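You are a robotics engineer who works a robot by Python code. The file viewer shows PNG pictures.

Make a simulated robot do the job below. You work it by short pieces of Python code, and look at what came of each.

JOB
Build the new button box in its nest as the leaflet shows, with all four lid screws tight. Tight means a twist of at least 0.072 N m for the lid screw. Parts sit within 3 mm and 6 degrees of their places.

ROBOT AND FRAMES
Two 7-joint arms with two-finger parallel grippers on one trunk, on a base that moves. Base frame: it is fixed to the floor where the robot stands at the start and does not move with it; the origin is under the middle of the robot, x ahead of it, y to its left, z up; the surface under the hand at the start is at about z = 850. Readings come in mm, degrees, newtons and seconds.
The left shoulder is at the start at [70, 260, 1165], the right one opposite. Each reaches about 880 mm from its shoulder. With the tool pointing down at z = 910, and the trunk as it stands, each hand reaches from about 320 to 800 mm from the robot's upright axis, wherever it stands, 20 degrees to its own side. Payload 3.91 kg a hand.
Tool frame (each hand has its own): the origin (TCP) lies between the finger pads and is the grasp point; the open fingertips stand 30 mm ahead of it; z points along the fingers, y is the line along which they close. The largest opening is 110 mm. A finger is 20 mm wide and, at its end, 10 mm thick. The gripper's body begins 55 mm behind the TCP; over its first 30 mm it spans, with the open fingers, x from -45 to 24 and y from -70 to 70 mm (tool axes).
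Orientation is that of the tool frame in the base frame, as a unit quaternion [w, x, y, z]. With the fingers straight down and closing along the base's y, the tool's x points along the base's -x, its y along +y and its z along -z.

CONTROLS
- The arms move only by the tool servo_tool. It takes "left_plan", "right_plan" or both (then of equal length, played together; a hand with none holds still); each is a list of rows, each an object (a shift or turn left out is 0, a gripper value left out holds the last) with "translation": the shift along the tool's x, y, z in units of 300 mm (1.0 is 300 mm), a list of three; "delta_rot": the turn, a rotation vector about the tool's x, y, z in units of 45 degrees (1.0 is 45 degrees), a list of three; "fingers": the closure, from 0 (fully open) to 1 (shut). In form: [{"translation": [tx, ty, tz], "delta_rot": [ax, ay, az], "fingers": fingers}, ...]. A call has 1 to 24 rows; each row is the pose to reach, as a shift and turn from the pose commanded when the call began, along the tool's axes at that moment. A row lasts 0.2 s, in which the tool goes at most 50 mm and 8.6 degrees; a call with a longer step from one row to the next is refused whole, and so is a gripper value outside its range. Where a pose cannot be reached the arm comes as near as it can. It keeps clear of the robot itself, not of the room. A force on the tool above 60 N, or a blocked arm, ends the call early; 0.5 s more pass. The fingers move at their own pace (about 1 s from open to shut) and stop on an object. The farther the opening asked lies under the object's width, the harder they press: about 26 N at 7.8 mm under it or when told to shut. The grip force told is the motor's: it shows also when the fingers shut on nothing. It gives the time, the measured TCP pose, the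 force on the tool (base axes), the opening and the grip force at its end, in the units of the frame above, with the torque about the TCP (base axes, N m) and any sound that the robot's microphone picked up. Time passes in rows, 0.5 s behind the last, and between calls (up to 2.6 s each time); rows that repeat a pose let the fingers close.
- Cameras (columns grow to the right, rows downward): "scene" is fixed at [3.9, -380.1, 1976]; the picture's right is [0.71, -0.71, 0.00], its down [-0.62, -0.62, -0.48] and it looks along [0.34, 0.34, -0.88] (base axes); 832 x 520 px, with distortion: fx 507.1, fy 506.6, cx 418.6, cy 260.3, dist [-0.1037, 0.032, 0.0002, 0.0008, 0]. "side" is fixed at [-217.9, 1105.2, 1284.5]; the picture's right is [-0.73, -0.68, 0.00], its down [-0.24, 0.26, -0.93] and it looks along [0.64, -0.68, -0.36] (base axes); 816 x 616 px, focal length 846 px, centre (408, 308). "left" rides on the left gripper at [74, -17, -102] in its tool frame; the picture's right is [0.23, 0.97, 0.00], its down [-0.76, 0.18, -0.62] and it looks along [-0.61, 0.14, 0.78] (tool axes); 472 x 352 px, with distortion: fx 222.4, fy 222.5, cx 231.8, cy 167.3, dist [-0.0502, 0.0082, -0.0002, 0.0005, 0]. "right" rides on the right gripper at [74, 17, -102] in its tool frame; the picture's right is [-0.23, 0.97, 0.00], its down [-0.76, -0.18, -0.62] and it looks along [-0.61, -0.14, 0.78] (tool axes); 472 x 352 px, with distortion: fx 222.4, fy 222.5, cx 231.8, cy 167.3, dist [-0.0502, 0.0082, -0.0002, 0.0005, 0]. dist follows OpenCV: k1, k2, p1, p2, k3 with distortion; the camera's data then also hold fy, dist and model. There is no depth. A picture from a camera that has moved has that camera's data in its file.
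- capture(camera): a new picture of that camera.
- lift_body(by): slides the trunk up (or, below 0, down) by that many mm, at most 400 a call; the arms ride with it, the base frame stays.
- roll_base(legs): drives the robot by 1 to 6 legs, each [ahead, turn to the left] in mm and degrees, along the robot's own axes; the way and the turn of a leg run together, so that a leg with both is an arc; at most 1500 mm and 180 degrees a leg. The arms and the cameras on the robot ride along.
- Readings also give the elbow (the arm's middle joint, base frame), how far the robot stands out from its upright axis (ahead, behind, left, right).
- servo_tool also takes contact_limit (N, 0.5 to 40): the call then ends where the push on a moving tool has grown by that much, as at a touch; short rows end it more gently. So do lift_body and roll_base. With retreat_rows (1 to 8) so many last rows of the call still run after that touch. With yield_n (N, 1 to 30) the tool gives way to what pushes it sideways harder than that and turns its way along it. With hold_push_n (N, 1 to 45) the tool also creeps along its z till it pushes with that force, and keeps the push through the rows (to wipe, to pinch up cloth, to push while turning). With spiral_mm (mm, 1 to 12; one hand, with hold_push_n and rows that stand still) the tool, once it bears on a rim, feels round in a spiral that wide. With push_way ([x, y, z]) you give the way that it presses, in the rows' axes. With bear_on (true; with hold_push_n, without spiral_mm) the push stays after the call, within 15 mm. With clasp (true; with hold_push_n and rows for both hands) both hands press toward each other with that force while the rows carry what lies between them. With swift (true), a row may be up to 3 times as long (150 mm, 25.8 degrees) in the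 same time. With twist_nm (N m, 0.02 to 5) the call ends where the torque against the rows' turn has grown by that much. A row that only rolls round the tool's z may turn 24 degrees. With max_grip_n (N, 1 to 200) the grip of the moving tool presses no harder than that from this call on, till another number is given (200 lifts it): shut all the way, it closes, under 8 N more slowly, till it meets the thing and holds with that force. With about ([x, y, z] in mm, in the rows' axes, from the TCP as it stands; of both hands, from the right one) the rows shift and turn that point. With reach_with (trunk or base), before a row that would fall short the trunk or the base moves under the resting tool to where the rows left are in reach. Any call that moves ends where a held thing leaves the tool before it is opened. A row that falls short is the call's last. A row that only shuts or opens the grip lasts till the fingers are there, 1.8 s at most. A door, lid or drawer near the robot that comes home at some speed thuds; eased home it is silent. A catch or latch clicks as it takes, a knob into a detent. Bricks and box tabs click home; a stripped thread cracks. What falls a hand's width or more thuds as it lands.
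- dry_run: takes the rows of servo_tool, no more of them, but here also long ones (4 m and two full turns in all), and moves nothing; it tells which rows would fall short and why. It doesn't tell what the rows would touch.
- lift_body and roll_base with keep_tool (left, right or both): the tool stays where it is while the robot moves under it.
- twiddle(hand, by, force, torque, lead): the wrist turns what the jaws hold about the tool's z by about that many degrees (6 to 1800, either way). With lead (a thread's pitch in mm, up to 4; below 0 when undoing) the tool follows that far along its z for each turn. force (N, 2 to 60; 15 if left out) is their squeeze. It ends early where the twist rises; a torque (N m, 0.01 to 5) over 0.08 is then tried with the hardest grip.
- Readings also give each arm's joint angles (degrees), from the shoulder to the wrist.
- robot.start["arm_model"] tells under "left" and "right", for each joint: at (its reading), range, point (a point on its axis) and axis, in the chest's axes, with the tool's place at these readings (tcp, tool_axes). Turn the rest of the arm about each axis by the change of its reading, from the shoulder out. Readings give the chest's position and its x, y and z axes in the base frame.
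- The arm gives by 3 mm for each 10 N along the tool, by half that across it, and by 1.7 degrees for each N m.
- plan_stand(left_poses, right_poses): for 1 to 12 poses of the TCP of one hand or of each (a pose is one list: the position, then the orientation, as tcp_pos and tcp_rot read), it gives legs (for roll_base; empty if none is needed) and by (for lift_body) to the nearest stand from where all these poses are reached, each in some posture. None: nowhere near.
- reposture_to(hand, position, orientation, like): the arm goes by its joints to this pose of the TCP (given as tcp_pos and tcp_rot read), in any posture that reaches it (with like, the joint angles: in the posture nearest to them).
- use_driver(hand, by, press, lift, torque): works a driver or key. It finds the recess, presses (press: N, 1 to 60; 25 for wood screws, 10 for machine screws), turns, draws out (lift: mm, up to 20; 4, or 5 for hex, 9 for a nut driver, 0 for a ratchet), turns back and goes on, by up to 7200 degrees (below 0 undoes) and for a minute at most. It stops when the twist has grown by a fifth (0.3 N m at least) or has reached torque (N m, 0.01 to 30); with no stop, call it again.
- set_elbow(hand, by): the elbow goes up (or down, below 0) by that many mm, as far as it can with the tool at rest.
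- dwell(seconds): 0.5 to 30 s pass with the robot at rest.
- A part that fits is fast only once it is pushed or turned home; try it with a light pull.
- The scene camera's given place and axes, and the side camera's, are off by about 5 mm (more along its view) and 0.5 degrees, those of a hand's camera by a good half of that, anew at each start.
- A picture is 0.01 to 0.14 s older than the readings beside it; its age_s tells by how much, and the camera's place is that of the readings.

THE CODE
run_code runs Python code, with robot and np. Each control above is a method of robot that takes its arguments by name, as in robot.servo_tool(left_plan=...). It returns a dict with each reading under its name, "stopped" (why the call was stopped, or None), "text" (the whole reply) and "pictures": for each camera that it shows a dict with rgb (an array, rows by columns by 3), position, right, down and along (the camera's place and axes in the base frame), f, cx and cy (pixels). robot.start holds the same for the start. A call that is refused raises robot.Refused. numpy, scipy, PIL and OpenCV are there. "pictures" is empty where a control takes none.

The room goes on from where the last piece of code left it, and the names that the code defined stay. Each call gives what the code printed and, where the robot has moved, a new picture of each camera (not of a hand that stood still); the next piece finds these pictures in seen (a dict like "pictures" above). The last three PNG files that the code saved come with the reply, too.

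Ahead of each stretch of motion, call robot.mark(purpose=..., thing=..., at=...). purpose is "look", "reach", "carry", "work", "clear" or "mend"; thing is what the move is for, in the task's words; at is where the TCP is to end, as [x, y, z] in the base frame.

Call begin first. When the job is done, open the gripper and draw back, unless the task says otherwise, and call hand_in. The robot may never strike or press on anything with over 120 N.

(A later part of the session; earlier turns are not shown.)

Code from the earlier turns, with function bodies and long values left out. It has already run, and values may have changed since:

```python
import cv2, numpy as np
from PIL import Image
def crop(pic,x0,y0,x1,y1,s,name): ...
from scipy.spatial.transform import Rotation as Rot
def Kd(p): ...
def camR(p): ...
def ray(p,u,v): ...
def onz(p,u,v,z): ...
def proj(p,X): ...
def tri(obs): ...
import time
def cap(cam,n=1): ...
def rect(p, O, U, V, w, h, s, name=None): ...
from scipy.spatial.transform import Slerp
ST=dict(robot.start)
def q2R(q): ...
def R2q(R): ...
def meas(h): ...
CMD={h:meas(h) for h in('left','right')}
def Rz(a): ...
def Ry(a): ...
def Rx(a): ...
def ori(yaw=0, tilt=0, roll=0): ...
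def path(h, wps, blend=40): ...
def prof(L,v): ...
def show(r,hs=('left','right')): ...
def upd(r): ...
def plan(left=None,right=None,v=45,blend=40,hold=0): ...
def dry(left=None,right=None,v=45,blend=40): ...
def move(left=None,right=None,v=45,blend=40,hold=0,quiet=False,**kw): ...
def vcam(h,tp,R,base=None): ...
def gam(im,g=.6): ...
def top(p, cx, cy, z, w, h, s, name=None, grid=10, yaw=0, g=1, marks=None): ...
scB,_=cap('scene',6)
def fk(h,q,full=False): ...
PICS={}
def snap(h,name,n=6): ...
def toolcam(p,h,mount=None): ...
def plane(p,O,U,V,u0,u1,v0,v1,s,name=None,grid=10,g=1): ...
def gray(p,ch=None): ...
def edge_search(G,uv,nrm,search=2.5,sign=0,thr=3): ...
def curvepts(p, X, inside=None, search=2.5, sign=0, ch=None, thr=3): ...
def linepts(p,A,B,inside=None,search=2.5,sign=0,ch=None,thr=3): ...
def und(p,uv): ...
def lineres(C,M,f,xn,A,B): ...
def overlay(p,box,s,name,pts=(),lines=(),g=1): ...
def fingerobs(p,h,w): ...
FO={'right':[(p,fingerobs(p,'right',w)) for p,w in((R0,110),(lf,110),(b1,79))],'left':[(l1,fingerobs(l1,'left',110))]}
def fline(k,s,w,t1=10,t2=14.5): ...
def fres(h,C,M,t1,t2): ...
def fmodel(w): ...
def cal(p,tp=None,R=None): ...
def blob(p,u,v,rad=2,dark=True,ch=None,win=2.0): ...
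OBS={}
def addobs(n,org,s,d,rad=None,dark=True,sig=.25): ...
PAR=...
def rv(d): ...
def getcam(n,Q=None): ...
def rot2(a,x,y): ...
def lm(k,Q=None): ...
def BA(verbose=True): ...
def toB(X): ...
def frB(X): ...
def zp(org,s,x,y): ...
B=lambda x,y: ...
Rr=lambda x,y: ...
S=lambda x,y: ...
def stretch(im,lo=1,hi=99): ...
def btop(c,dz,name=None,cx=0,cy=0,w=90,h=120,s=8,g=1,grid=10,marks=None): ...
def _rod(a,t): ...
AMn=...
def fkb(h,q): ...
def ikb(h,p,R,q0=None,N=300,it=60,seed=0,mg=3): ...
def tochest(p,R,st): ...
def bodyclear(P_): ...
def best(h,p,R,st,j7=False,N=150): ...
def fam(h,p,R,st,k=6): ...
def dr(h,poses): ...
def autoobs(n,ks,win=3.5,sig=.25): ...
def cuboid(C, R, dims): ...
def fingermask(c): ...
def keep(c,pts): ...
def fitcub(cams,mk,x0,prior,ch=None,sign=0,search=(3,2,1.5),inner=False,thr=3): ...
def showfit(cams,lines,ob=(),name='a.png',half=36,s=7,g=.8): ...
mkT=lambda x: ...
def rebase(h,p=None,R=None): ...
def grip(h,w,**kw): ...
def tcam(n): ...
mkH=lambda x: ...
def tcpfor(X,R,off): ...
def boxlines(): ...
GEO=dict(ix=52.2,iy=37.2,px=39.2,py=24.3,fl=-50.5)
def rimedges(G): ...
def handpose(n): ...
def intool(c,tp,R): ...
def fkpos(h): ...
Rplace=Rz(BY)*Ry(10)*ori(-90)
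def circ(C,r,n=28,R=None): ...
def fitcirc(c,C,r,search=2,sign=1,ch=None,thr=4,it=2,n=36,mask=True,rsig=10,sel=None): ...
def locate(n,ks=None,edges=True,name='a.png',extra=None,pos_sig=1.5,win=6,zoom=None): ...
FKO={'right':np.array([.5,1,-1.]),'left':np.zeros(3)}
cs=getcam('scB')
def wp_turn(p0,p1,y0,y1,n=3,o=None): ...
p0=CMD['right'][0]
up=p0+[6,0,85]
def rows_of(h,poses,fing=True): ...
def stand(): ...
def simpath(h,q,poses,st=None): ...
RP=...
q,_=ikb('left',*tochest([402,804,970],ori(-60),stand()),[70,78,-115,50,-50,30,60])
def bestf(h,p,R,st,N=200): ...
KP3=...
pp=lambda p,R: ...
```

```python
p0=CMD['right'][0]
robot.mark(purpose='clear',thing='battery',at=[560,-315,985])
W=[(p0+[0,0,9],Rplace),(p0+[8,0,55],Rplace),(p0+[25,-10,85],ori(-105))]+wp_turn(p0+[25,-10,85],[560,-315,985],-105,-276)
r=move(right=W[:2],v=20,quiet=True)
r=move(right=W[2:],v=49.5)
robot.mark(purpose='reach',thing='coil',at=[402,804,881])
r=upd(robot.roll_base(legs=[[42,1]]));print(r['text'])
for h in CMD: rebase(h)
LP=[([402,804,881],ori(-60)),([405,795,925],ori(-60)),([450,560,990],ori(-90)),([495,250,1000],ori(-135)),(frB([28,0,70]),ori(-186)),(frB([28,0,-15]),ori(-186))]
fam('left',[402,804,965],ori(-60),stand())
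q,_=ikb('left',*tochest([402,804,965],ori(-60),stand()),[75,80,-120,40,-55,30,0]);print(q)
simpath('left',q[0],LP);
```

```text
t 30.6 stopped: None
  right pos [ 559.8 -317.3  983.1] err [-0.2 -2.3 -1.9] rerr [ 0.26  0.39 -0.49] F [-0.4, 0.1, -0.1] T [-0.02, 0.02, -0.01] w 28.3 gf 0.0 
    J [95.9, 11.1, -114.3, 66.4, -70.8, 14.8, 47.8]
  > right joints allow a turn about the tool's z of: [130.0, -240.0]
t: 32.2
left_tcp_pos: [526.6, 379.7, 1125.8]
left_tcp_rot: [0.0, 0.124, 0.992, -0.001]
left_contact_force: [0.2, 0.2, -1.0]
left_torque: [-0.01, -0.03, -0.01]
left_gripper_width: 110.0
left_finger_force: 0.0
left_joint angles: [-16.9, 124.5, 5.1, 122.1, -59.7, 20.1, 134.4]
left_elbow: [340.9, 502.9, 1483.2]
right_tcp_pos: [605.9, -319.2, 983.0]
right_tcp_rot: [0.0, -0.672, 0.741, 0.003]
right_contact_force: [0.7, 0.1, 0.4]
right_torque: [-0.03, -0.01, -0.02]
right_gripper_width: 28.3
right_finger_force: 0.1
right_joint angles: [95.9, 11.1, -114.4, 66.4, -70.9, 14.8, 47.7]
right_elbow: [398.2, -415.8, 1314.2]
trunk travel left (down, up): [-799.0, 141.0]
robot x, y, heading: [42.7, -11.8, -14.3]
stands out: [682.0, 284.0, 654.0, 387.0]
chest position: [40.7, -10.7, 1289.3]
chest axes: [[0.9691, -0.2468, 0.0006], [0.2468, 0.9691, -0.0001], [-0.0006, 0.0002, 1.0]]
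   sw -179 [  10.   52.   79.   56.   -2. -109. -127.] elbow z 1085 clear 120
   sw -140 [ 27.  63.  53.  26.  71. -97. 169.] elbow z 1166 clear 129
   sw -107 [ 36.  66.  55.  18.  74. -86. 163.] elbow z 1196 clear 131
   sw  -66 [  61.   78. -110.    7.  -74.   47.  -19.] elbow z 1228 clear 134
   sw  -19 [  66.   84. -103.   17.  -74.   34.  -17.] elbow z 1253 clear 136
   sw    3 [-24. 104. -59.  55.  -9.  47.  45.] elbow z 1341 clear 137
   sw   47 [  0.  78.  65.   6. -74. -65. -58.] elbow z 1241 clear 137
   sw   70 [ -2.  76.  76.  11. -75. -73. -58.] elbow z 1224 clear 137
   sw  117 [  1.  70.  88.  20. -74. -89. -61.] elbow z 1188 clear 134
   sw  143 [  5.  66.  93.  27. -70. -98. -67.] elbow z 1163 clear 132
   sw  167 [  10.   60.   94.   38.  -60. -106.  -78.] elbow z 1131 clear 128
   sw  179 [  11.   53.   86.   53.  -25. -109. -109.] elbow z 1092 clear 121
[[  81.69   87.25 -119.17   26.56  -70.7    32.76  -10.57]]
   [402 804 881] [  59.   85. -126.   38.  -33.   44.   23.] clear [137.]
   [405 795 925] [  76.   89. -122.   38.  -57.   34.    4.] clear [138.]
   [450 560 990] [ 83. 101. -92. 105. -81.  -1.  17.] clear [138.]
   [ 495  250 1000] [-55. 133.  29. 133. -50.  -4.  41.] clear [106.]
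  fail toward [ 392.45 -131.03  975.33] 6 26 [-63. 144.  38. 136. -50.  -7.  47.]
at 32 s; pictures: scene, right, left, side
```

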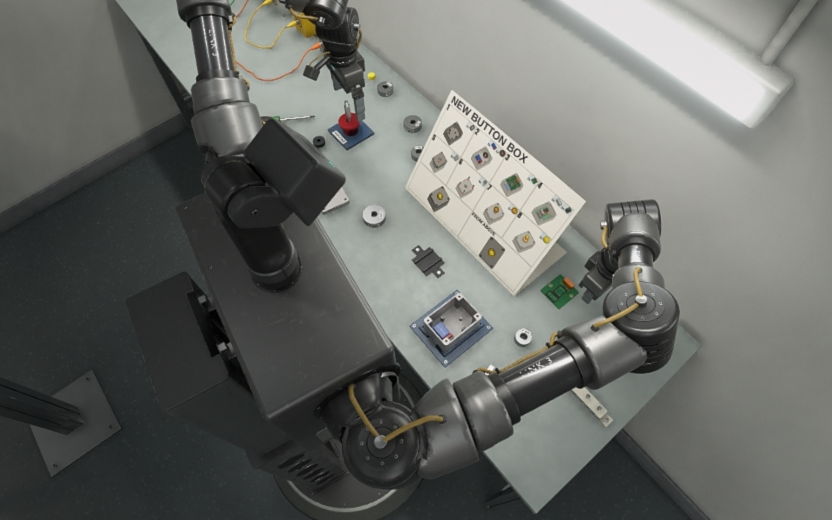

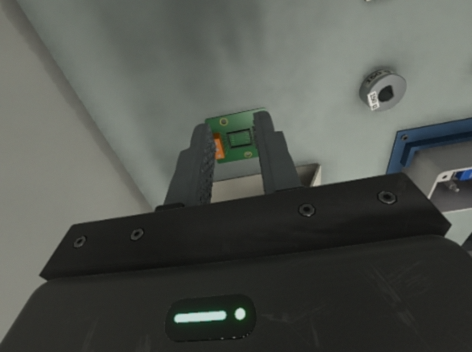

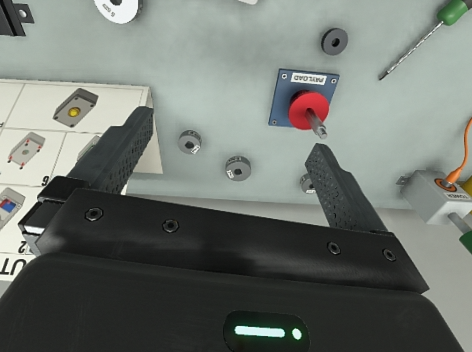

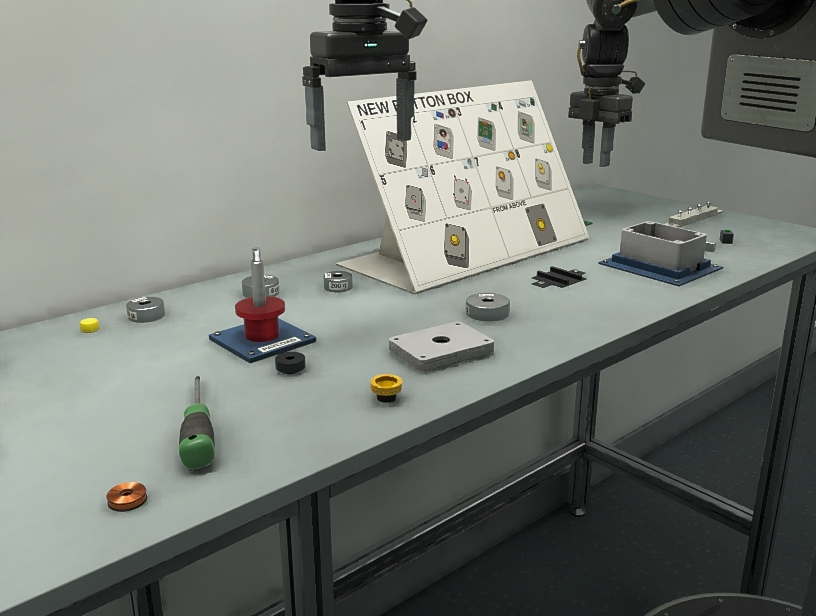

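```python
snap('right','bd0',8);snap('scene','sc4',8)
def drq(h,poses):
    return robot.dry_run(**{h+'_plan':rows_of(h,[(np.array(p[0],float),p[1],p[2] if len(p)>2 else None) for p in poses])})['text']
for via in ([470,600,1060],[560,650,1060],[400,600,980]):
  for back in ([[450,560,990],[495,250,1000]],[[430,560,935],[480,250,940]],[[540,660,1030],[560,250,1030]]):
    P_=[(via,ori(-35)),([402,804,930],ori(-60)),([402,804,881],ori(-60)),([405,795,925],ori(-60)),(back[0],ori(-90)),(back[1],ori(-135)),(frB([28,0,70]),ori(-186)),(frB([28,0,-15]),ori(-186))]
    print(via,back,drq('left',P_)[:170])
```

```text
bd0 cam in tool [  73.21   15.66 -104.33] [-0.03  0.02 -0.11]
[470, 600, 1060] [[450, 560, 990], [495, 250, 1000]] left hand would fall short: row 3, 7, 8 (row 3: joint 1 at its end (1 is at the shoulder); short by 11.0 mm and 0.0 degrees; another posture of the arm reaches the last p
[470, 600, 1060] [[430, 560, 935], [480, 250, 940]] left hand would fall short: row 3, 7, 8 (row 3: joint 1 at its end (1 is at the shoulder); short by 11.0 mm and 0.0 degrees; another posture of the arm reaches the last p
[470, 600, 1060] [[540, 660, 1030], [560, 250, 1030]] left hand would fall short: row 3, 7, 8 (row 3: joint 1 at its end (1 is at the shoulder); short by 11.0 mm and 0.0 degrees; another posture of the arm reaches the last p
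[560, 650, 1060] [[450, 560, 990], [495, 250, 1000]] left hand would fall short: row 3, 7, 8 (row 3: joint 1 at its end (1 is at the shoulder); short by 11.0 mm and 0.0 degrees; another posture of the arm reaches the last p
[560, 650, 1060] [[430, 560, 935], [480, 250, 940]] left hand would fall short: row 3, 7, 8 (row 3: joint 1 at its end (1 is at the shoulder); short by 11.0 mm and 0.0 degrees; another posture of the arm reaches the last p
[560, 650, 1060] [[540, 660, 1030], [560, 250, 1030]] left hand would fall short: row 3, 7, 8 (row 3: joint 1 at its end (1 is at the shoulder); short by 11.0 mm and 0.0 degrees; another posture of the arm reaches the last p
[400, 600, 980] [[450, 560, 990], [495, 250, 1000]] left hand would fall short: row 3, 7, 8 (row 3: joint 1 at its end (1 is at the shoulder); short by 11.0 mm and 0.0 degrees; another posture of the arm reaches the last p
[400, 600, 980] [[430, 560, 935], [480, 250, 940]] left hand would fall short: row 3, 7, 8 (row 3: joint 1 at its end (1 is at the shoulder); short by 11.0 mm and 0.0 degrees; another posture of the arm reaches the last p
[400, 600, 980] [[540, 660, 1030], [560, 250, 1030]] left hand would fall short: row 3, 7, 8 (row 3: joint 1 at its end (1 is at the shoulder); short by 11.0 mm and 0.0 degrees; another posture of the arm reaches the last p
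at 32 s; pictures: scene, side
```

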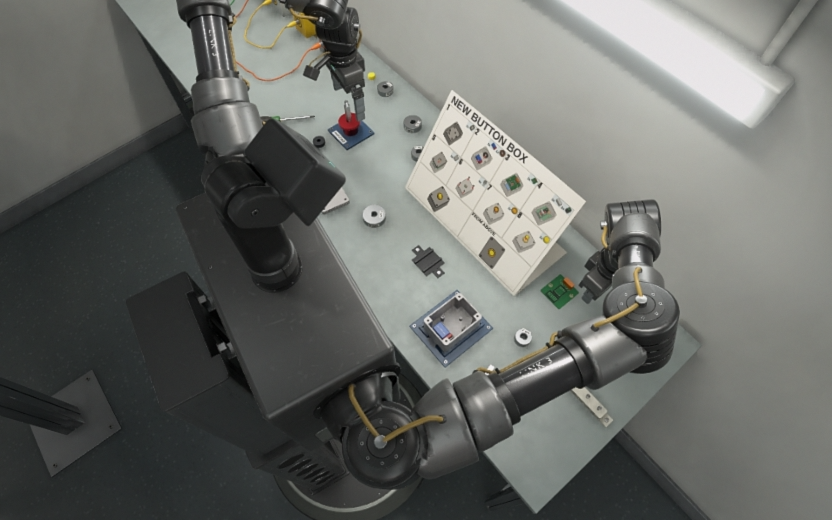

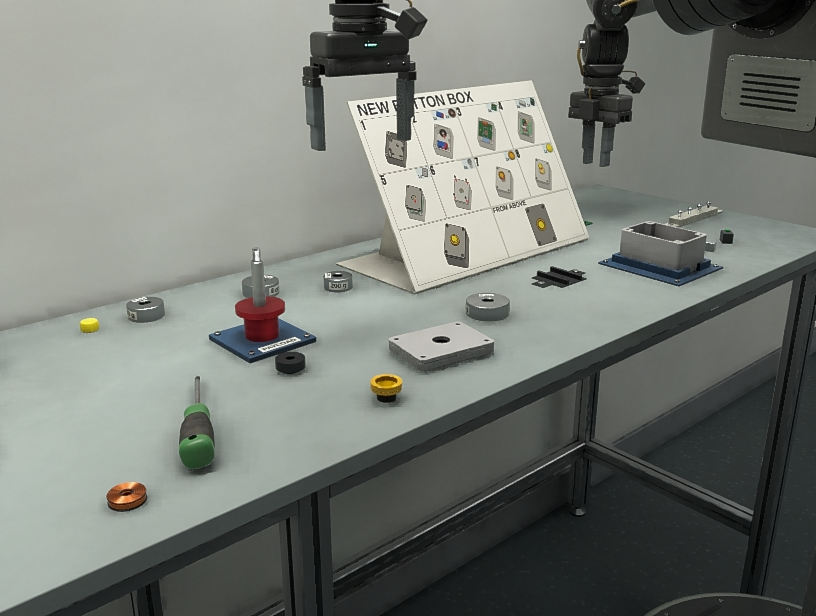

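```python
def fromchest(a,st=None):
    x,y,hd,z=st or stand();return Rz(hd).apply(a)+[x,y,z]
def jpath(h,q1,q0=None,n=8):
    q0=np.array(q0 if q0 is not None else ST[h+'_joint angles'],float);Q=q0+np.linspace(0,1,n+1)[:,None]*(np.array(q1)-q0);t,T,P_,A=fkb(h,Q)
    for i in range(n+1): print('  tcp',fromchest(t[i]).round(),'z-axis',Rz(stand()[2]).apply(T[i][:,2]),'elbow',fromchest(P_[i,3]).round())
qc,_=ikb('left',*tochest([402,804,950],ori(-60),stand()),[95,88,-135,35,-62,32,0]);print(qc);jpath('left',qc[0])
```

```text
[[  93.65   88.16 -136.84   32.07  -63.63   35.54   -3.26]]
  tcp [ 525.  380. 1126.] z-axis [-0. -0. -1.] elbow [ 339.  502. 1488.]
  tcp [ 532.  473. 1128.] z-axis [ 0.05 -0.04 -1.  ] elbow [ 293.  535. 1471.]
  tcp [ 515.  559. 1109.] z-axis [ 0.09 -0.08 -0.99] elbow [ 257.  562. 1440.]
  tcp [ 485.  627. 1071.] z-axis [ 0.11 -0.12 -0.99] elbow [ 235.  581. 1401.]
  tcp [ 453.  676. 1023.] z-axis [ 0.1  -0.16 -0.98] elbow [ 226.  593. 1359.]
  tcp [425. 709. 976.] z-axis [ 0.08 -0.17 -0.98] elbow [ 232.  598. 1321.]
  tcp [407. 736. 942.] z-axis [ 0.05 -0.16 -0.99] elbow [ 248.  596. 1291.]
  tcp [399. 766. 931.] z-axis [ 0.02 -0.1  -0.99] elbow [ 273.  590. 1273.]
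  tcp [402. 804. 950.] z-axis [-0.  0. -1.] elbow [ 300.  581. 1269.]
at 32 s; pictures: none, as the robot has not moved
```

```python
def repost(h,p,R,like):
    r=upd(robot.reposture_to(hand=h,position=list(map(float,p)),orientation=R2q(R),like=list(map(float,like))));CMD[h]=(np.array(p,float),R);show(r,[h]);return r
qc,_=ikb('left',*tochest([402,804,968],ori(-60),stand()),[97,88,-135,30,-68,32,-8]);print(qc)
r=repost('left',[402,804,968],ori(-60),qc[0])
snap('left','c0',6)
for back in ([[450,560,990],[495,250,1000]],[[430,560,935],[480,250,940]],[[540,660,1030],[560,250,1030]]):
    P_=[([402,804,881],ori(-60)),([405,795,925],ori(-60)),(back[0],ori(-90)),(back[1],ori(-135)),(frB([28,0,70]),ori(-186)),(frB([28,0,-15]),ori(-186))]
    print(back,drq('left',P_)[:170])
top(getcam('c0'),403,790,857,110,80,8,'a.png');print(fkpos('left'))
```

```text
[[  97.37   87.74 -135.12   28.18  -70.21   32.83   -9.5 ]]
t 36.5 stopped: None
  left pos [401.5 804.8 967.6] err [-0.5  0.8 -0.4] rerr [-0.3   0.17 -0.  ] F [-1.0, 0.6, 0.4] T [0.0, -0.03, 0.0] w 110.0 gf 0.0 
    J [83.0, 86.7, -121.2, 25.2, -71.4, 33.8, -11.4]
c0 cam in tool [  72.25  -17.42 -102.73] [-0.11 -0.11 -0.06]
[[450, 560, 990], [495, 250, 1000]] left hand would fall short: row 5, 6 (row 5: joint 1, 2 at its end (1 is at the shoulder); short by 291.0 mm and 37.0 degrees; another posture of the arm reaches the last
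[[430, 560, 935], [480, 250, 940]] every row is in reach
[[540, 660, 1030], [560, 250, 1030]] left hand would fall short: row 5, 6 (row 5: joint 1, 2 at its end (1 is at the shoulder); short by 286.0 mm and 35.0 degrees; another posture of the arm reaches the last
[401.77 804.72 967.54]
at 37 s; pictures: scene, left, side, a.png
```

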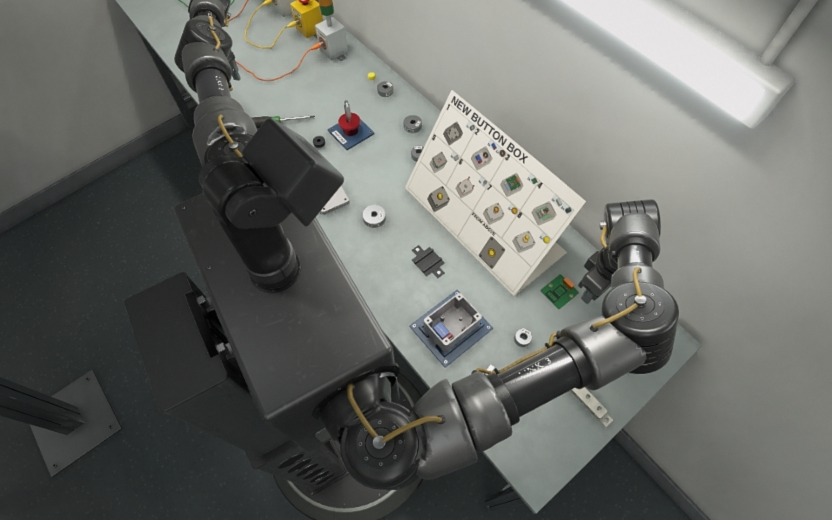

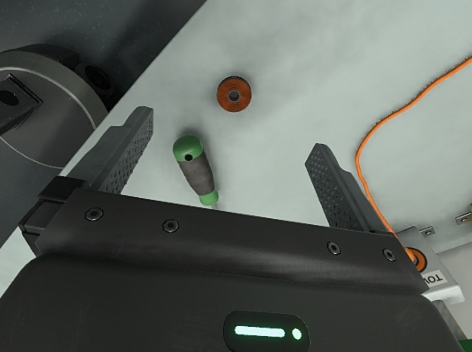

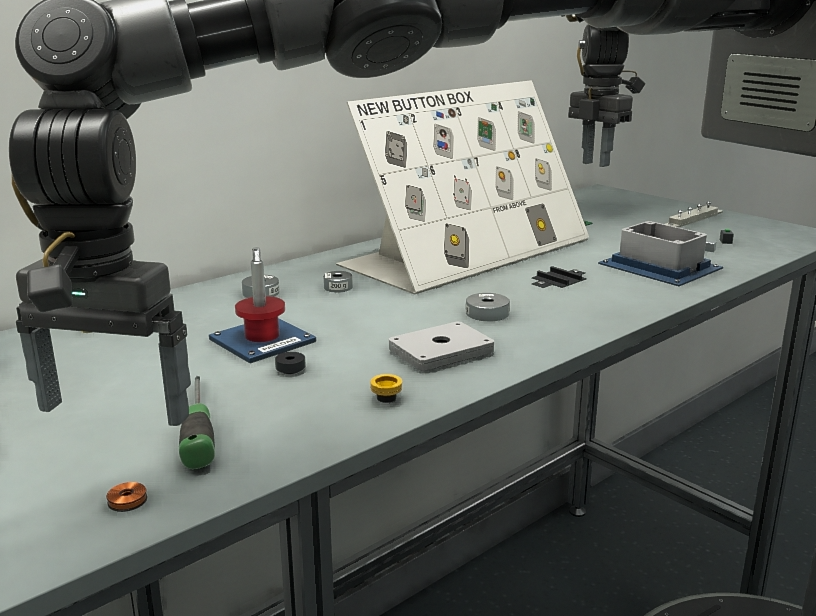

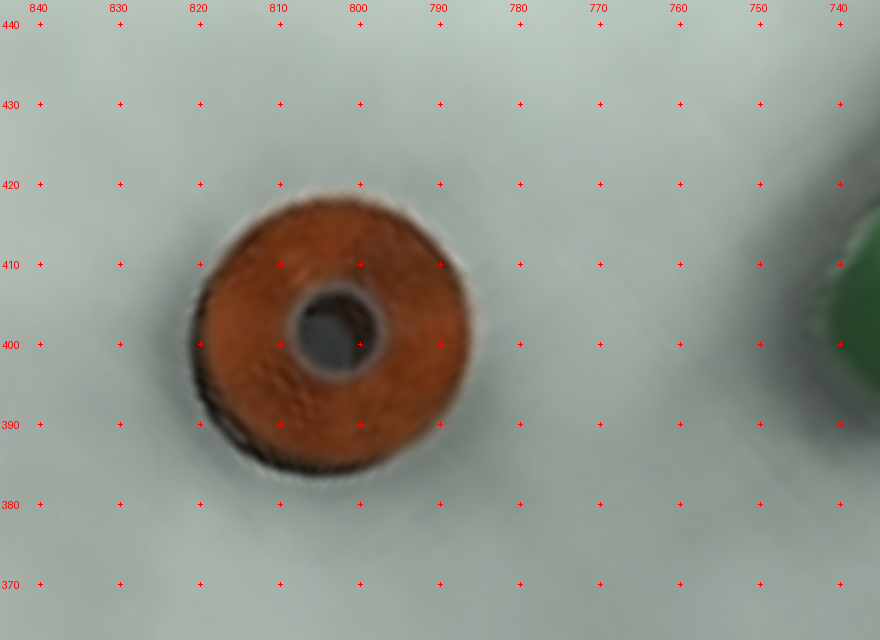

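```python
rebase('left')
r=move(left=[([401.9,802.8,900],ori(-60),48)],v=20,hold=2)
c1=snap('left','c1',8);sd4=snap('side','sd4',4)
FO['left'].append((c1,fingerobs(c1,'left',ST['left_gripper_width'])));FO['left'].append((PICS['c0'],fingerobs(PICS['c0'],'left',110)))
FO['right'].append((PICS['g1'],fingerobs(PICS['g1'],'right',42.7)))
for n in('c0','c1','L0','sd1'):
    c=getcam(n);d=np.array([401.8,803.5,857])-c['position'];d/=np.linalg.norm(d[:2])
    C,rr,pts=fitcirc(c,[402,803.5,857],16.7,3,1,ch=[0,.5,.5],n=72,it=3,sel=lambda X:X[:,:2]@d[:2]>1)
    print(n,C,rr,len(pts));OBS.setdefault(n,{})['coil']=(*proj(c,C)[0],.3)
overlay(getcam('c1'),(170,70,300,190),7,'a.png',[],[circ([401.8,802.8,857],16.8),circ([401.8,802.8,849],16.8),circ([401.8,802.8,857],4.5)])
tp,R=meas('left');overlay(intool(getcam('sd4'),tp,R),(70,400,190,530),7,'b.png',[],fmodel(ST['left_gripper_width']));
```

```text
t 38.6 stopped: None
  left pos [402.4 802.1 900.9] err [ 0.5 -0.7  0.9] rerr [ 0.44 -0.39 -0.  ] F [-0.2, 0.0, 0.1] T [0.03, 0.01, -0.01] w 48.2 gf 0.1 
    J [66.8, 87.7, -125.0, 39.2, -43.2, 40.1, 14.5]
  > left_mean force: [0.12, 0.04, 0.12]
  > right_mean force: [-0.12, 0.09, 0.0]
  > left joints allow a turn about the tool's z of: [190.0, -180.0]
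c1 cam in tool [  73.91  -18.65 -102.44] [-0.03 -0.06 -0.09]
c0 [401.34 803.02 857.  ] 16.866877624523088 35
c1 [402.72 801.7  857.  ] 16.91691603545606 35
L0 [402.26 804.03 857.  ] 16.7472889480408 34
sd1 [401.42 805.15 857.  ] 16.576242100303023 34
at 39 s; pictures: scene, left, side, a.png, b.png
```

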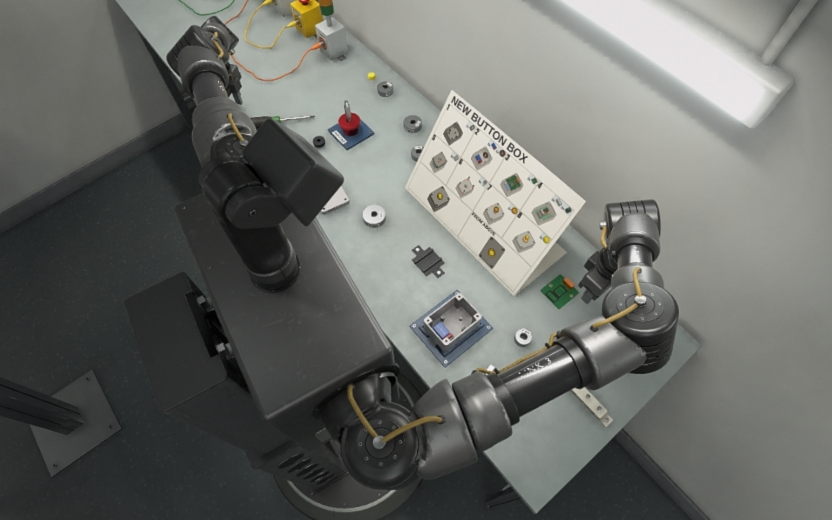

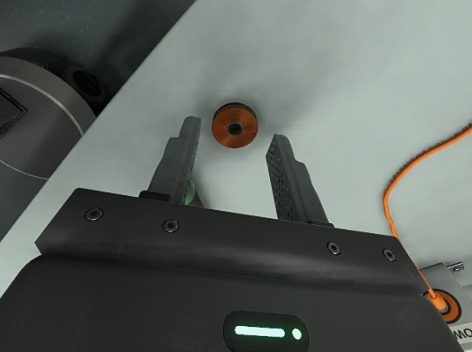

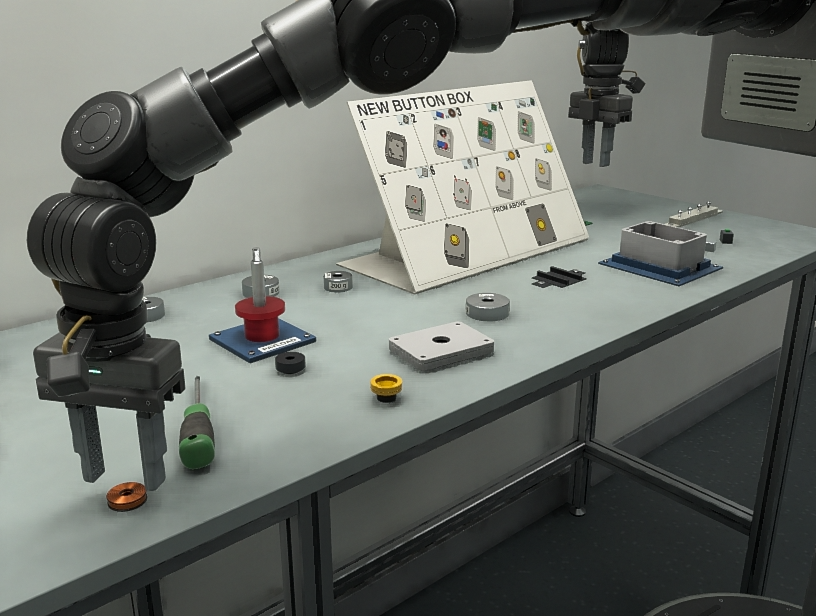

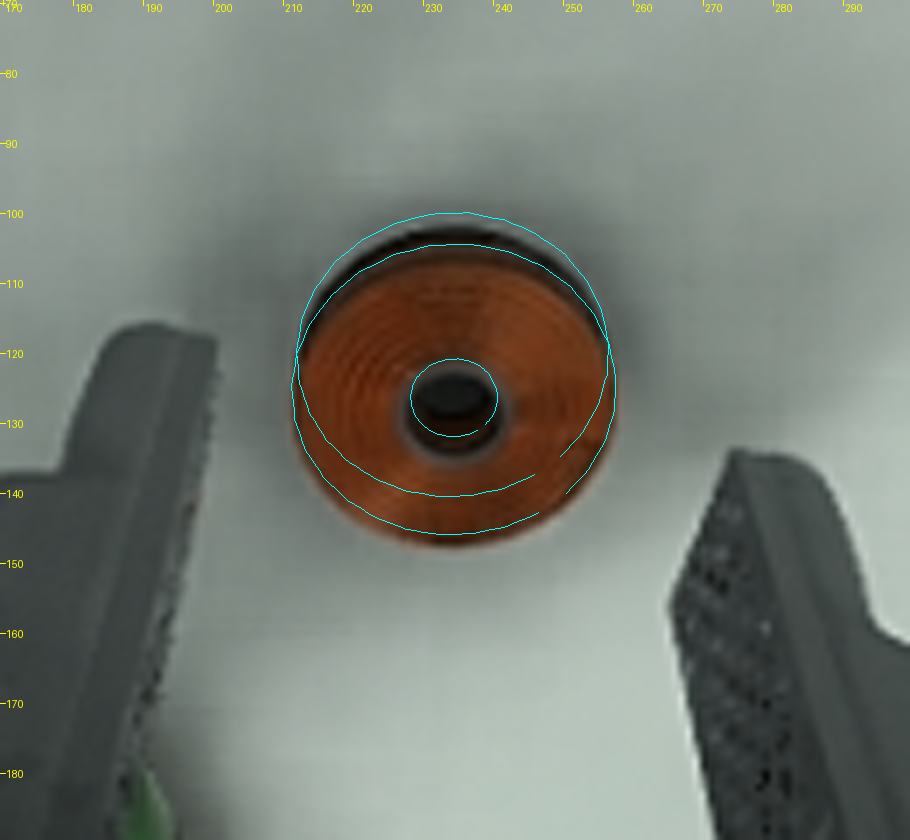

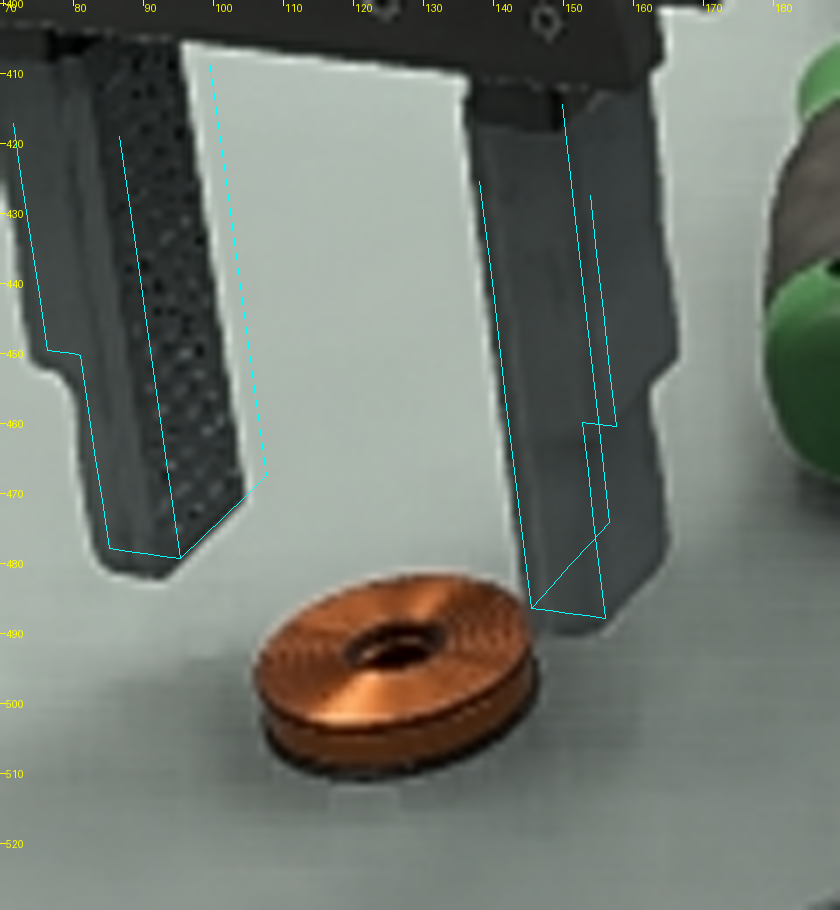

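```python
_lm0=lm
def lm(k,Q=None):
    if k.startswith('T:'):
        Q=Q or PAR;_,n,v=k.split(':');p=PICS[n];d=Q['P'+n];return p['tcp']+d[:3]+(rv(d[3:])*p['R']).apply(eval(v))
    return _lm0(k,Q)
PAR.setdefault('Pc1',np.zeros(6))
addobs('sd4',(70,400),7,{'T:c1:[-10,24.1,30]':(246,494),'T:c1:[10,24.1,30]':(164,578)},sig=.5)
for n in('g6','g8'): OBS[n]={k:(*v,.3) for k,v in PICS[n]['holes'].items()}
t0=time.time();BA(False);print(time.time()-t0,{k:PAR[k] for k in('box','ab','lid','Lcoil','Pc0','Pc1','Mright','Mleft','side','scene')})
tp,R=handpose('c1');print(tp,'coil in tool',R.inv().apply(PAR['Lcoil']-tp),fkpos('left'))
```

```text
4.599358081817627 {'box': array([ 364.08, -128.49,  905.63,   -5.94]), 'ab': array([46.27, 31.13]), 'lid': array([406.47, 367.62, 864.73,  73.95]), 'Lcoil': array([402.  , 802.78, 857.23]), 'Pc0': array([ 0.64, -0.2 ,  0.21, -0.01, -0.02,  0.  ]), 'Pc1': array([-0.25,  0.69, -0.64,  0.  ,  0.  ,  0.01]), 'Mright': array([  71.05,   15.95, -101.44,    0.03,   -0.01,    0.09]), 'Mleft': array([  75.28,  -19.86, -100.48,    0.04,    0.  ,   -0.08]), 'side': array([ 2.44,  0.52, -4.1 ,  0.24,  0.12, -0.38]), 'scene': array([ 6.33,  6.75, -3.31, -0.36,  0.4 , -0.29])}
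[402.15 802.79 900.26] coil in tool [-0.08 -0.54 43.02] [402.   803.57 900.47]
at 39 s; pictures: none, as the robot has not moved
```

```python
rebase('left',tp,R)
r=move(left=[([401.9,802.9,882.3],ori(-60))],v=12,hold=1)
r=grip('left',0,max_grip_n=15)
c2=snap('left','c2',8)
def fitheld(n,C,r,z=None,ch=[0,.5,.5],sign=1,sel=None,search=2.5):
    return fitcirc(tcam(n),C,r,search,sign,ch=ch,n=72,it=3,sel=sel)
for z in(24,25,26): print(z,fitheld('c2',[0,0,z],16.8,sel=lambda X:X[:,0]<-5)[:2],fitheld('c2',[0,0,z],4.6,ch=[.33,.33,.33])[:2])
overlay(tcam('c2'),(180,90,290,190),7,'a.png',[],[circ([0,0,25],16.8),circ([0,0,33],16.8),circ([0,0,25],4.5)]+fmodel(ST['left_gripper_width']),.7)
BY=PAR['box'][3]
CW=[([404,797,922],ori(-60)),([430,560,935],ori(-90)),([480,250,940],ori(-135)),([440,0,965],ori(-170)),(frB([28.4,0,48]),ori(BY-180))]
dry(left=CW,blend=60);
```

```text
t 39.4 stopped: None
  left pos [402.9 803.7 881.7] err [ 1.   0.8 -0.6] rerr [-0.04  0.16  0.1 ] F [0.6, 0.7, 1.1] T [0.0, -0.01, 0.01] w 48.2 gf 0.0 
    J [59.2, 85.2, -126.4, 37.8, -33.1, 44.5, 23.0]
  > left joints allow a turn about the tool's z of: [200.0, -170.0]
t 41.6 stopped: None
  left pos [402.4 803.2 881.9] err [ 0.5  0.3 -0.4] rerr [-0.04  0.16  0.1 ] F [0.5, 0.9, 0.7] T [0.03, 0.0, 0.01] w 33.3 gf 14.8 
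    J [59.2, 85.3, -126.2, 38.1, -33.2, 44.2, 22.8]
  > left_mean force: [-0.04, -0.11, 0.27]
  > right_mean force: [-0.13, 0.05, 0.03]
  > left joints allow a turn about the tool's z of: [200.0, -170.0]
c2 cam in tool [  73.95  -17.45 -102.9 ] [-0.17 -0.16 -0.06]
24 (array([-0.4 , -0.11, 24.  ]), np.float64(16.472117096313628)) (array([-0.56, -0.08, 24.  ]), np.float64(4.768447602751155))
25 (array([-1.01,  0.05, 25.  ]), np.float64(16.607560133092075)) (array([-1.17,  0.08, 25.  ]), np.float64(4.806681170629999))
26 (array([-1.62,  0.21, 26.  ]), np.float64(16.738815154699473)) (array([-1.78,  0.24, 26.  ]), np.float64(4.844912647833746))
24 rows: every row is in reach
at 42 s; pictures: scene, left, side, a.png
```

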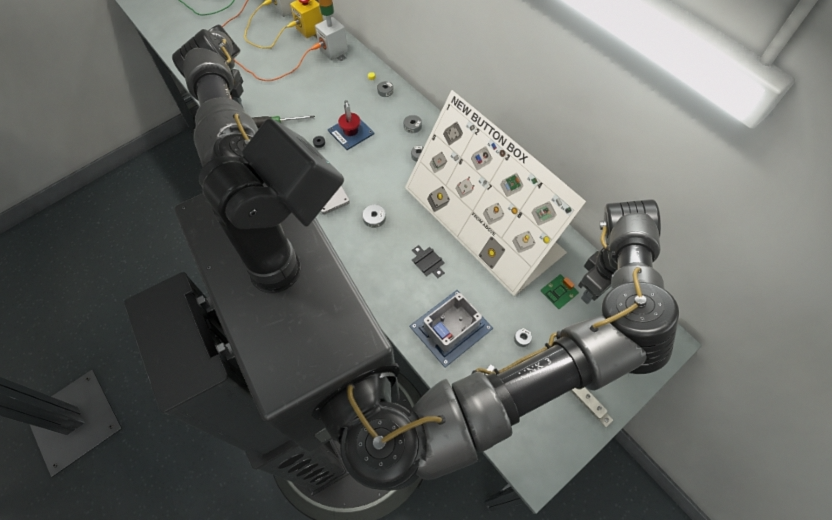

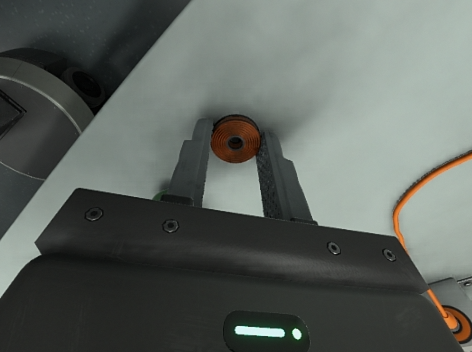

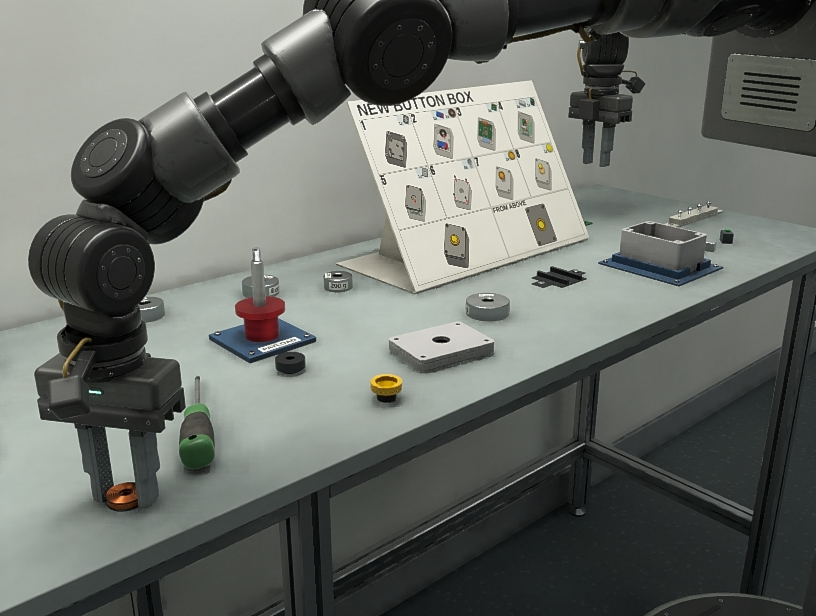

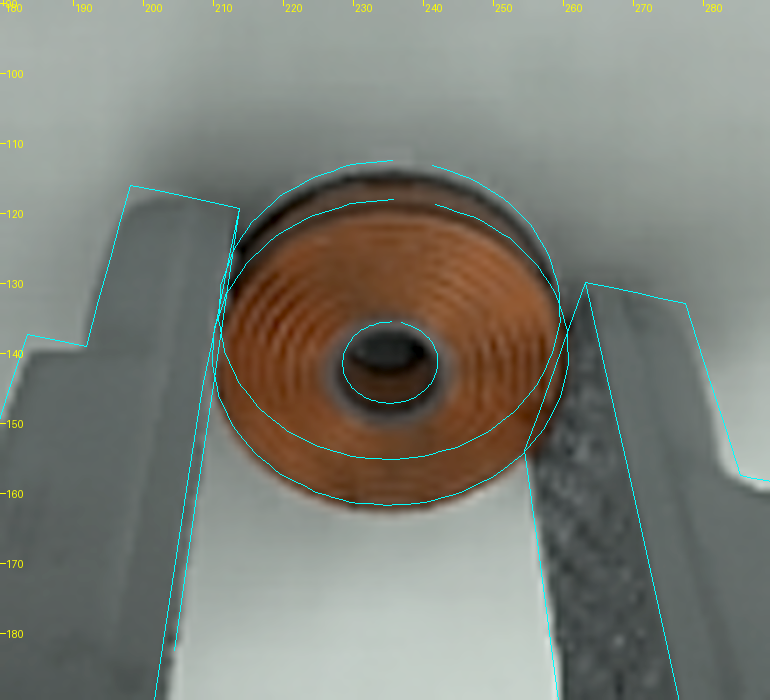

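```python
robot.mark(purpose='carry',thing='coil',at=frB([28.4,0,-15]).tolist())
CW[0]=([404,799,926],ori(-60));Rc=Rz(BY)*Ry(-1.2)*ori(-180);CW[-1]=(frB([27.3,0,44]),Rc);CW.insert(4,(frB([27,20,58]),ori(BY-178)))
d=dry(left=CW,blend=60,v=48)
assert 'every row' in d['text']
r=move(left=CW,blend=60,v=48)
snap('left','c3',8);tp,R=locate('c3',['hNL','hNR','hFR','hFL','nFL','nFR'])
```

```text
23 rows: every row is in reach
t 46.7 stopped: None
  left pos [ 394.9 -130.8  954.1] err [3.66 0.51 4.47] rerr [-0.16  0.06  0.09] F [-0.2, 0.2, -0.4] T [0.03, -0.01, -0.01] w 33.3 gf 15.1 
    J [93.0, -8.4, -109.5, 108.1, -70.6, -4.3, 33.9]
  > left joints allow a turn about the tool's z of: [210.0, -140.0]
c3 cam in tool [  71.88  -15.99 -102.42] [-0.08 -0.04 -0.05]
c3 corr [ 0.04 -0.72 -0.13 -0.19 -0.11  0.03] res {'hFR': 0.09, 'hFL': 0.42, 'nFL': 0.74, 'nFR': 0.36} edges 10 
   true-cmd [ 3.7  -0.21  4.35] [-0.35 -0.05  0.12] true-fk [1.87 0.31 0.83] tcp in box [31.    0.17 48.35]
at 47 s; pictures: scene, left, side, a.png
```

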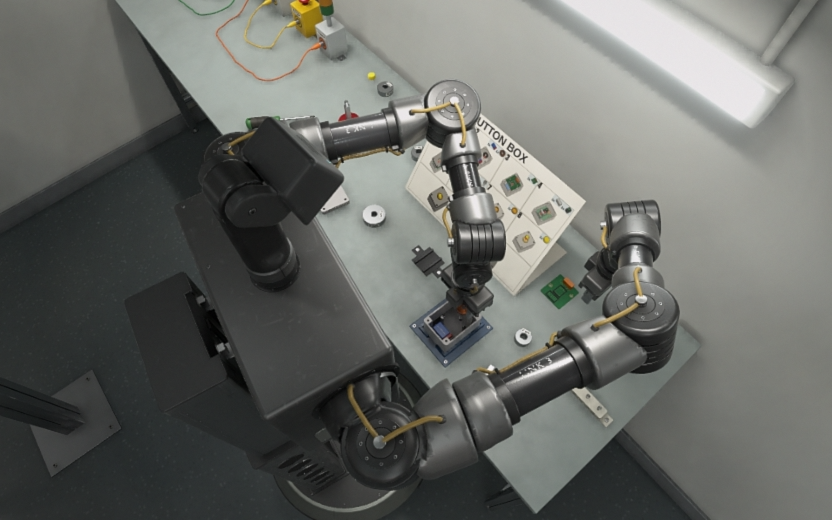

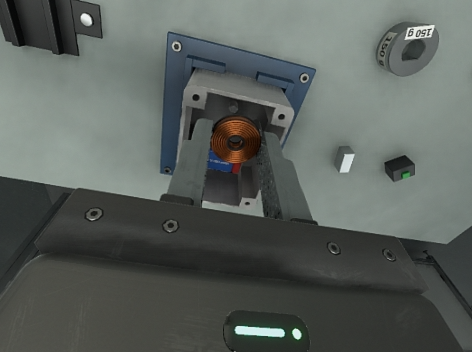

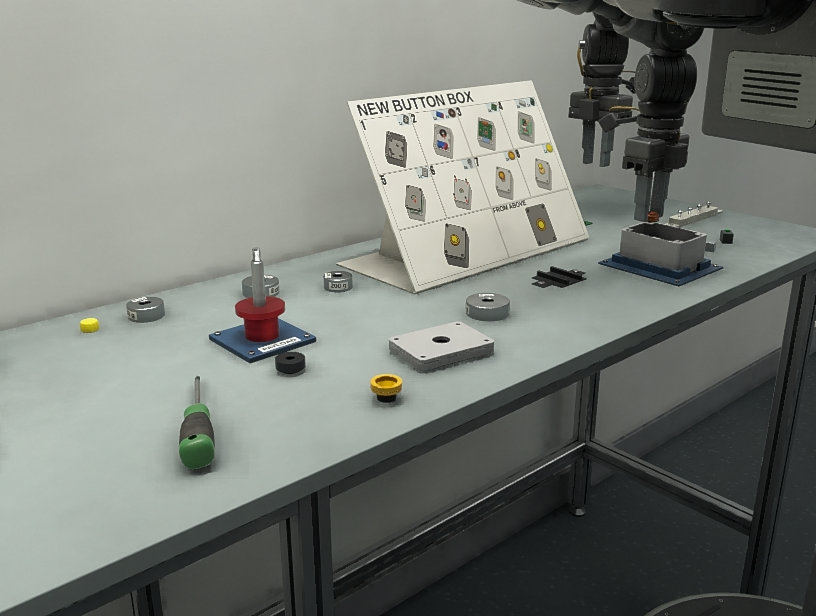

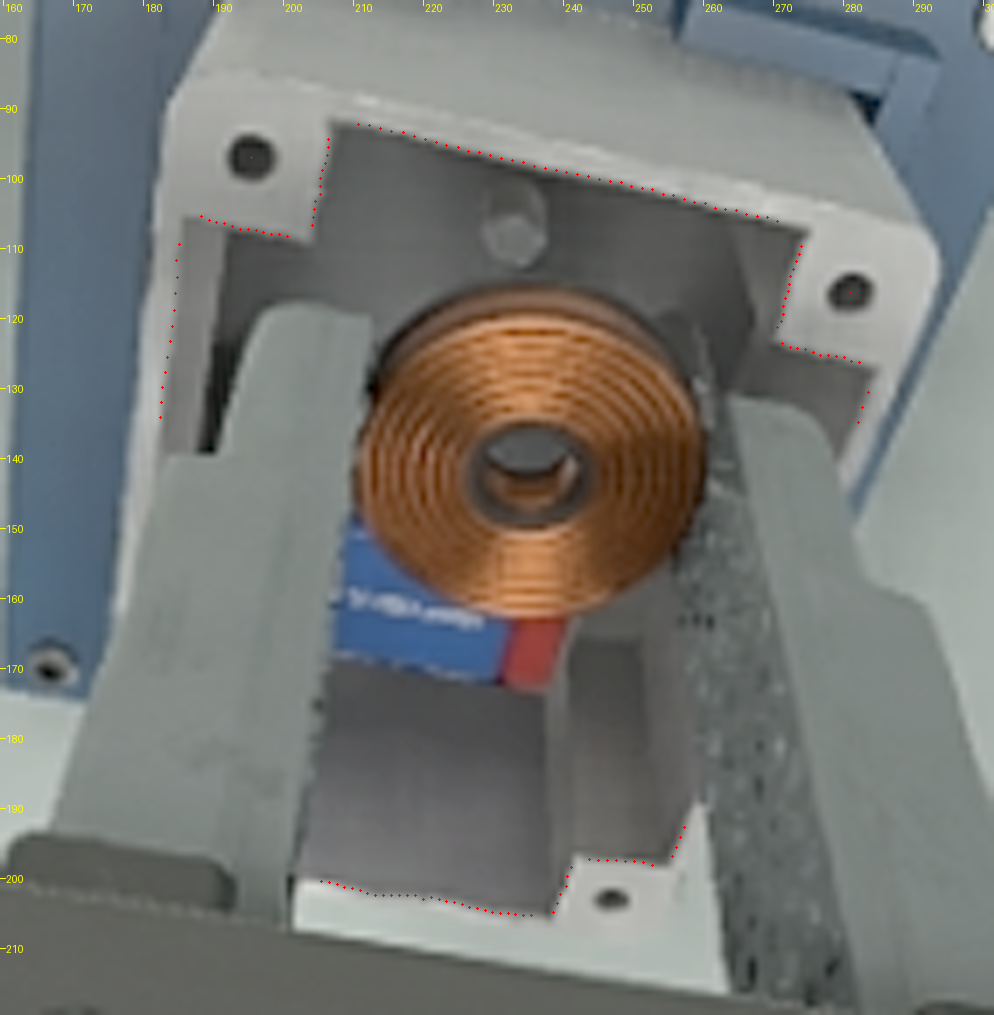

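```python
OBS['c3']={k:(*v,.3 if k[0]=='h' else .5) for k,v in PICS['c3']['holes'].items()};OBS['c3']['hNR']=(*blob(PICS['c3'],246.8,203,1.8),.3)
BA(False);print({k:PAR[k] for k in('box','ab','Pc3','Mright','Mleft')})
sc_=PAR['ab'][0]/46.37;GEO.update(ix=51.95*sc_,iy=37.1*sc_,px=38.95*sc_,py=24.42*sc_);BY=PAR['box'][3]
FKO['left']=np.array([1.5,.3,.8])
tp,R=locate('c3',['hNL','hNR','hFR','hFL','nFL','nFR'],name=None)
print('peg',[toB(onz(PICS['c3']['cal'],232.9,108.3,PAR['box'][2]+z)) for z in(-40,-39)])
rebase('left',tp,R);tip=np.array([0,0,30.])
r=move(left=[(tcpfor(frB([27,0,4]),Rc,tip),Rc),(tcpfor(frB([27.5,0,-20]),Rc,tip),Rc)],v=12,hold=2,blend=5)
snap('left','c4',8);tp,R=locate('c4',['hFR','hFL','nFL','nFR']);print('tip',toB(tp+R.apply(tip)))
```

```text
{'box': array([ 364.05, -128.3 ,  905.7 ,   -5.92]), 'ab': array([46.26, 31.14]), 'Pc3': array([-0.09, -0.77, -0.24, -0.04, -0.01, -0.03]), 'Mright': array([  70.99,   15.88, -101.51,    0.02,    0.03,    0.07]), 'Mleft': array([  75.25,  -19.88, -100.48,    0.02,    0.02,   -0.08])}
c3 corr [-0.17 -0.55 -0.36 -0.2  -0.05  0.04] res {'hFR': 0.06, 'hFL': 0.24, 'nFL': 0.36, 'nFR': 0.22} edges 10 
   true-cmd [ 3.5  -0.04  4.12] [-0.36  0.01  0.13] true-fk [1.66 0.48 0.6 ] tcp in box [30.83  0.13 48.04]
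peg [array([ 28.3 ,  -0.02, -40.  ]), array([ 28.7 ,   0.09, -39.  ])]
t 48.2 stopped: None
  left pos [ 387.8 -130.6  916.7] err [-2.98  0.47  1.  ] rerr [-0.16  0.18 -0.03] F [1.7, 0.7, 5.9] T [-0.06, 0.04, 0.03] w 33.3 gf 14.9 
    J [88.4, -9.4, -112.9, 105.2, -68.9, -8.3, 31.9]
  > left_mean force: [1.08, 1.12, 4.68]
  > right_mean force: [0.2, 0.14, -0.43]
  > left joints allow a turn about the tool's z of: [210.0, -140.0]
c4 cam in tool [  74.02  -16.17 -100.82] [-0.05 -0.24 -0.01]
c4 corr [ 0.93 -0.81 -1.35 -0.16 -0.12  0.  ] res {'hFR': 0.1, 'hFL': 0.01, 'nFL': 0.25, 'nFR': 0.16} edges 5 
   true-cmd [-2.04 -0.34 -0.35] [-0.31  0.05 -0.02] true-fk [1.66 0.04 0.58] tcp in box [24.87 -0.55  9.64]
tip [ 25.49  -0.72 -20.35]
at 48 s; pictures: scene, left, side, a.png
```

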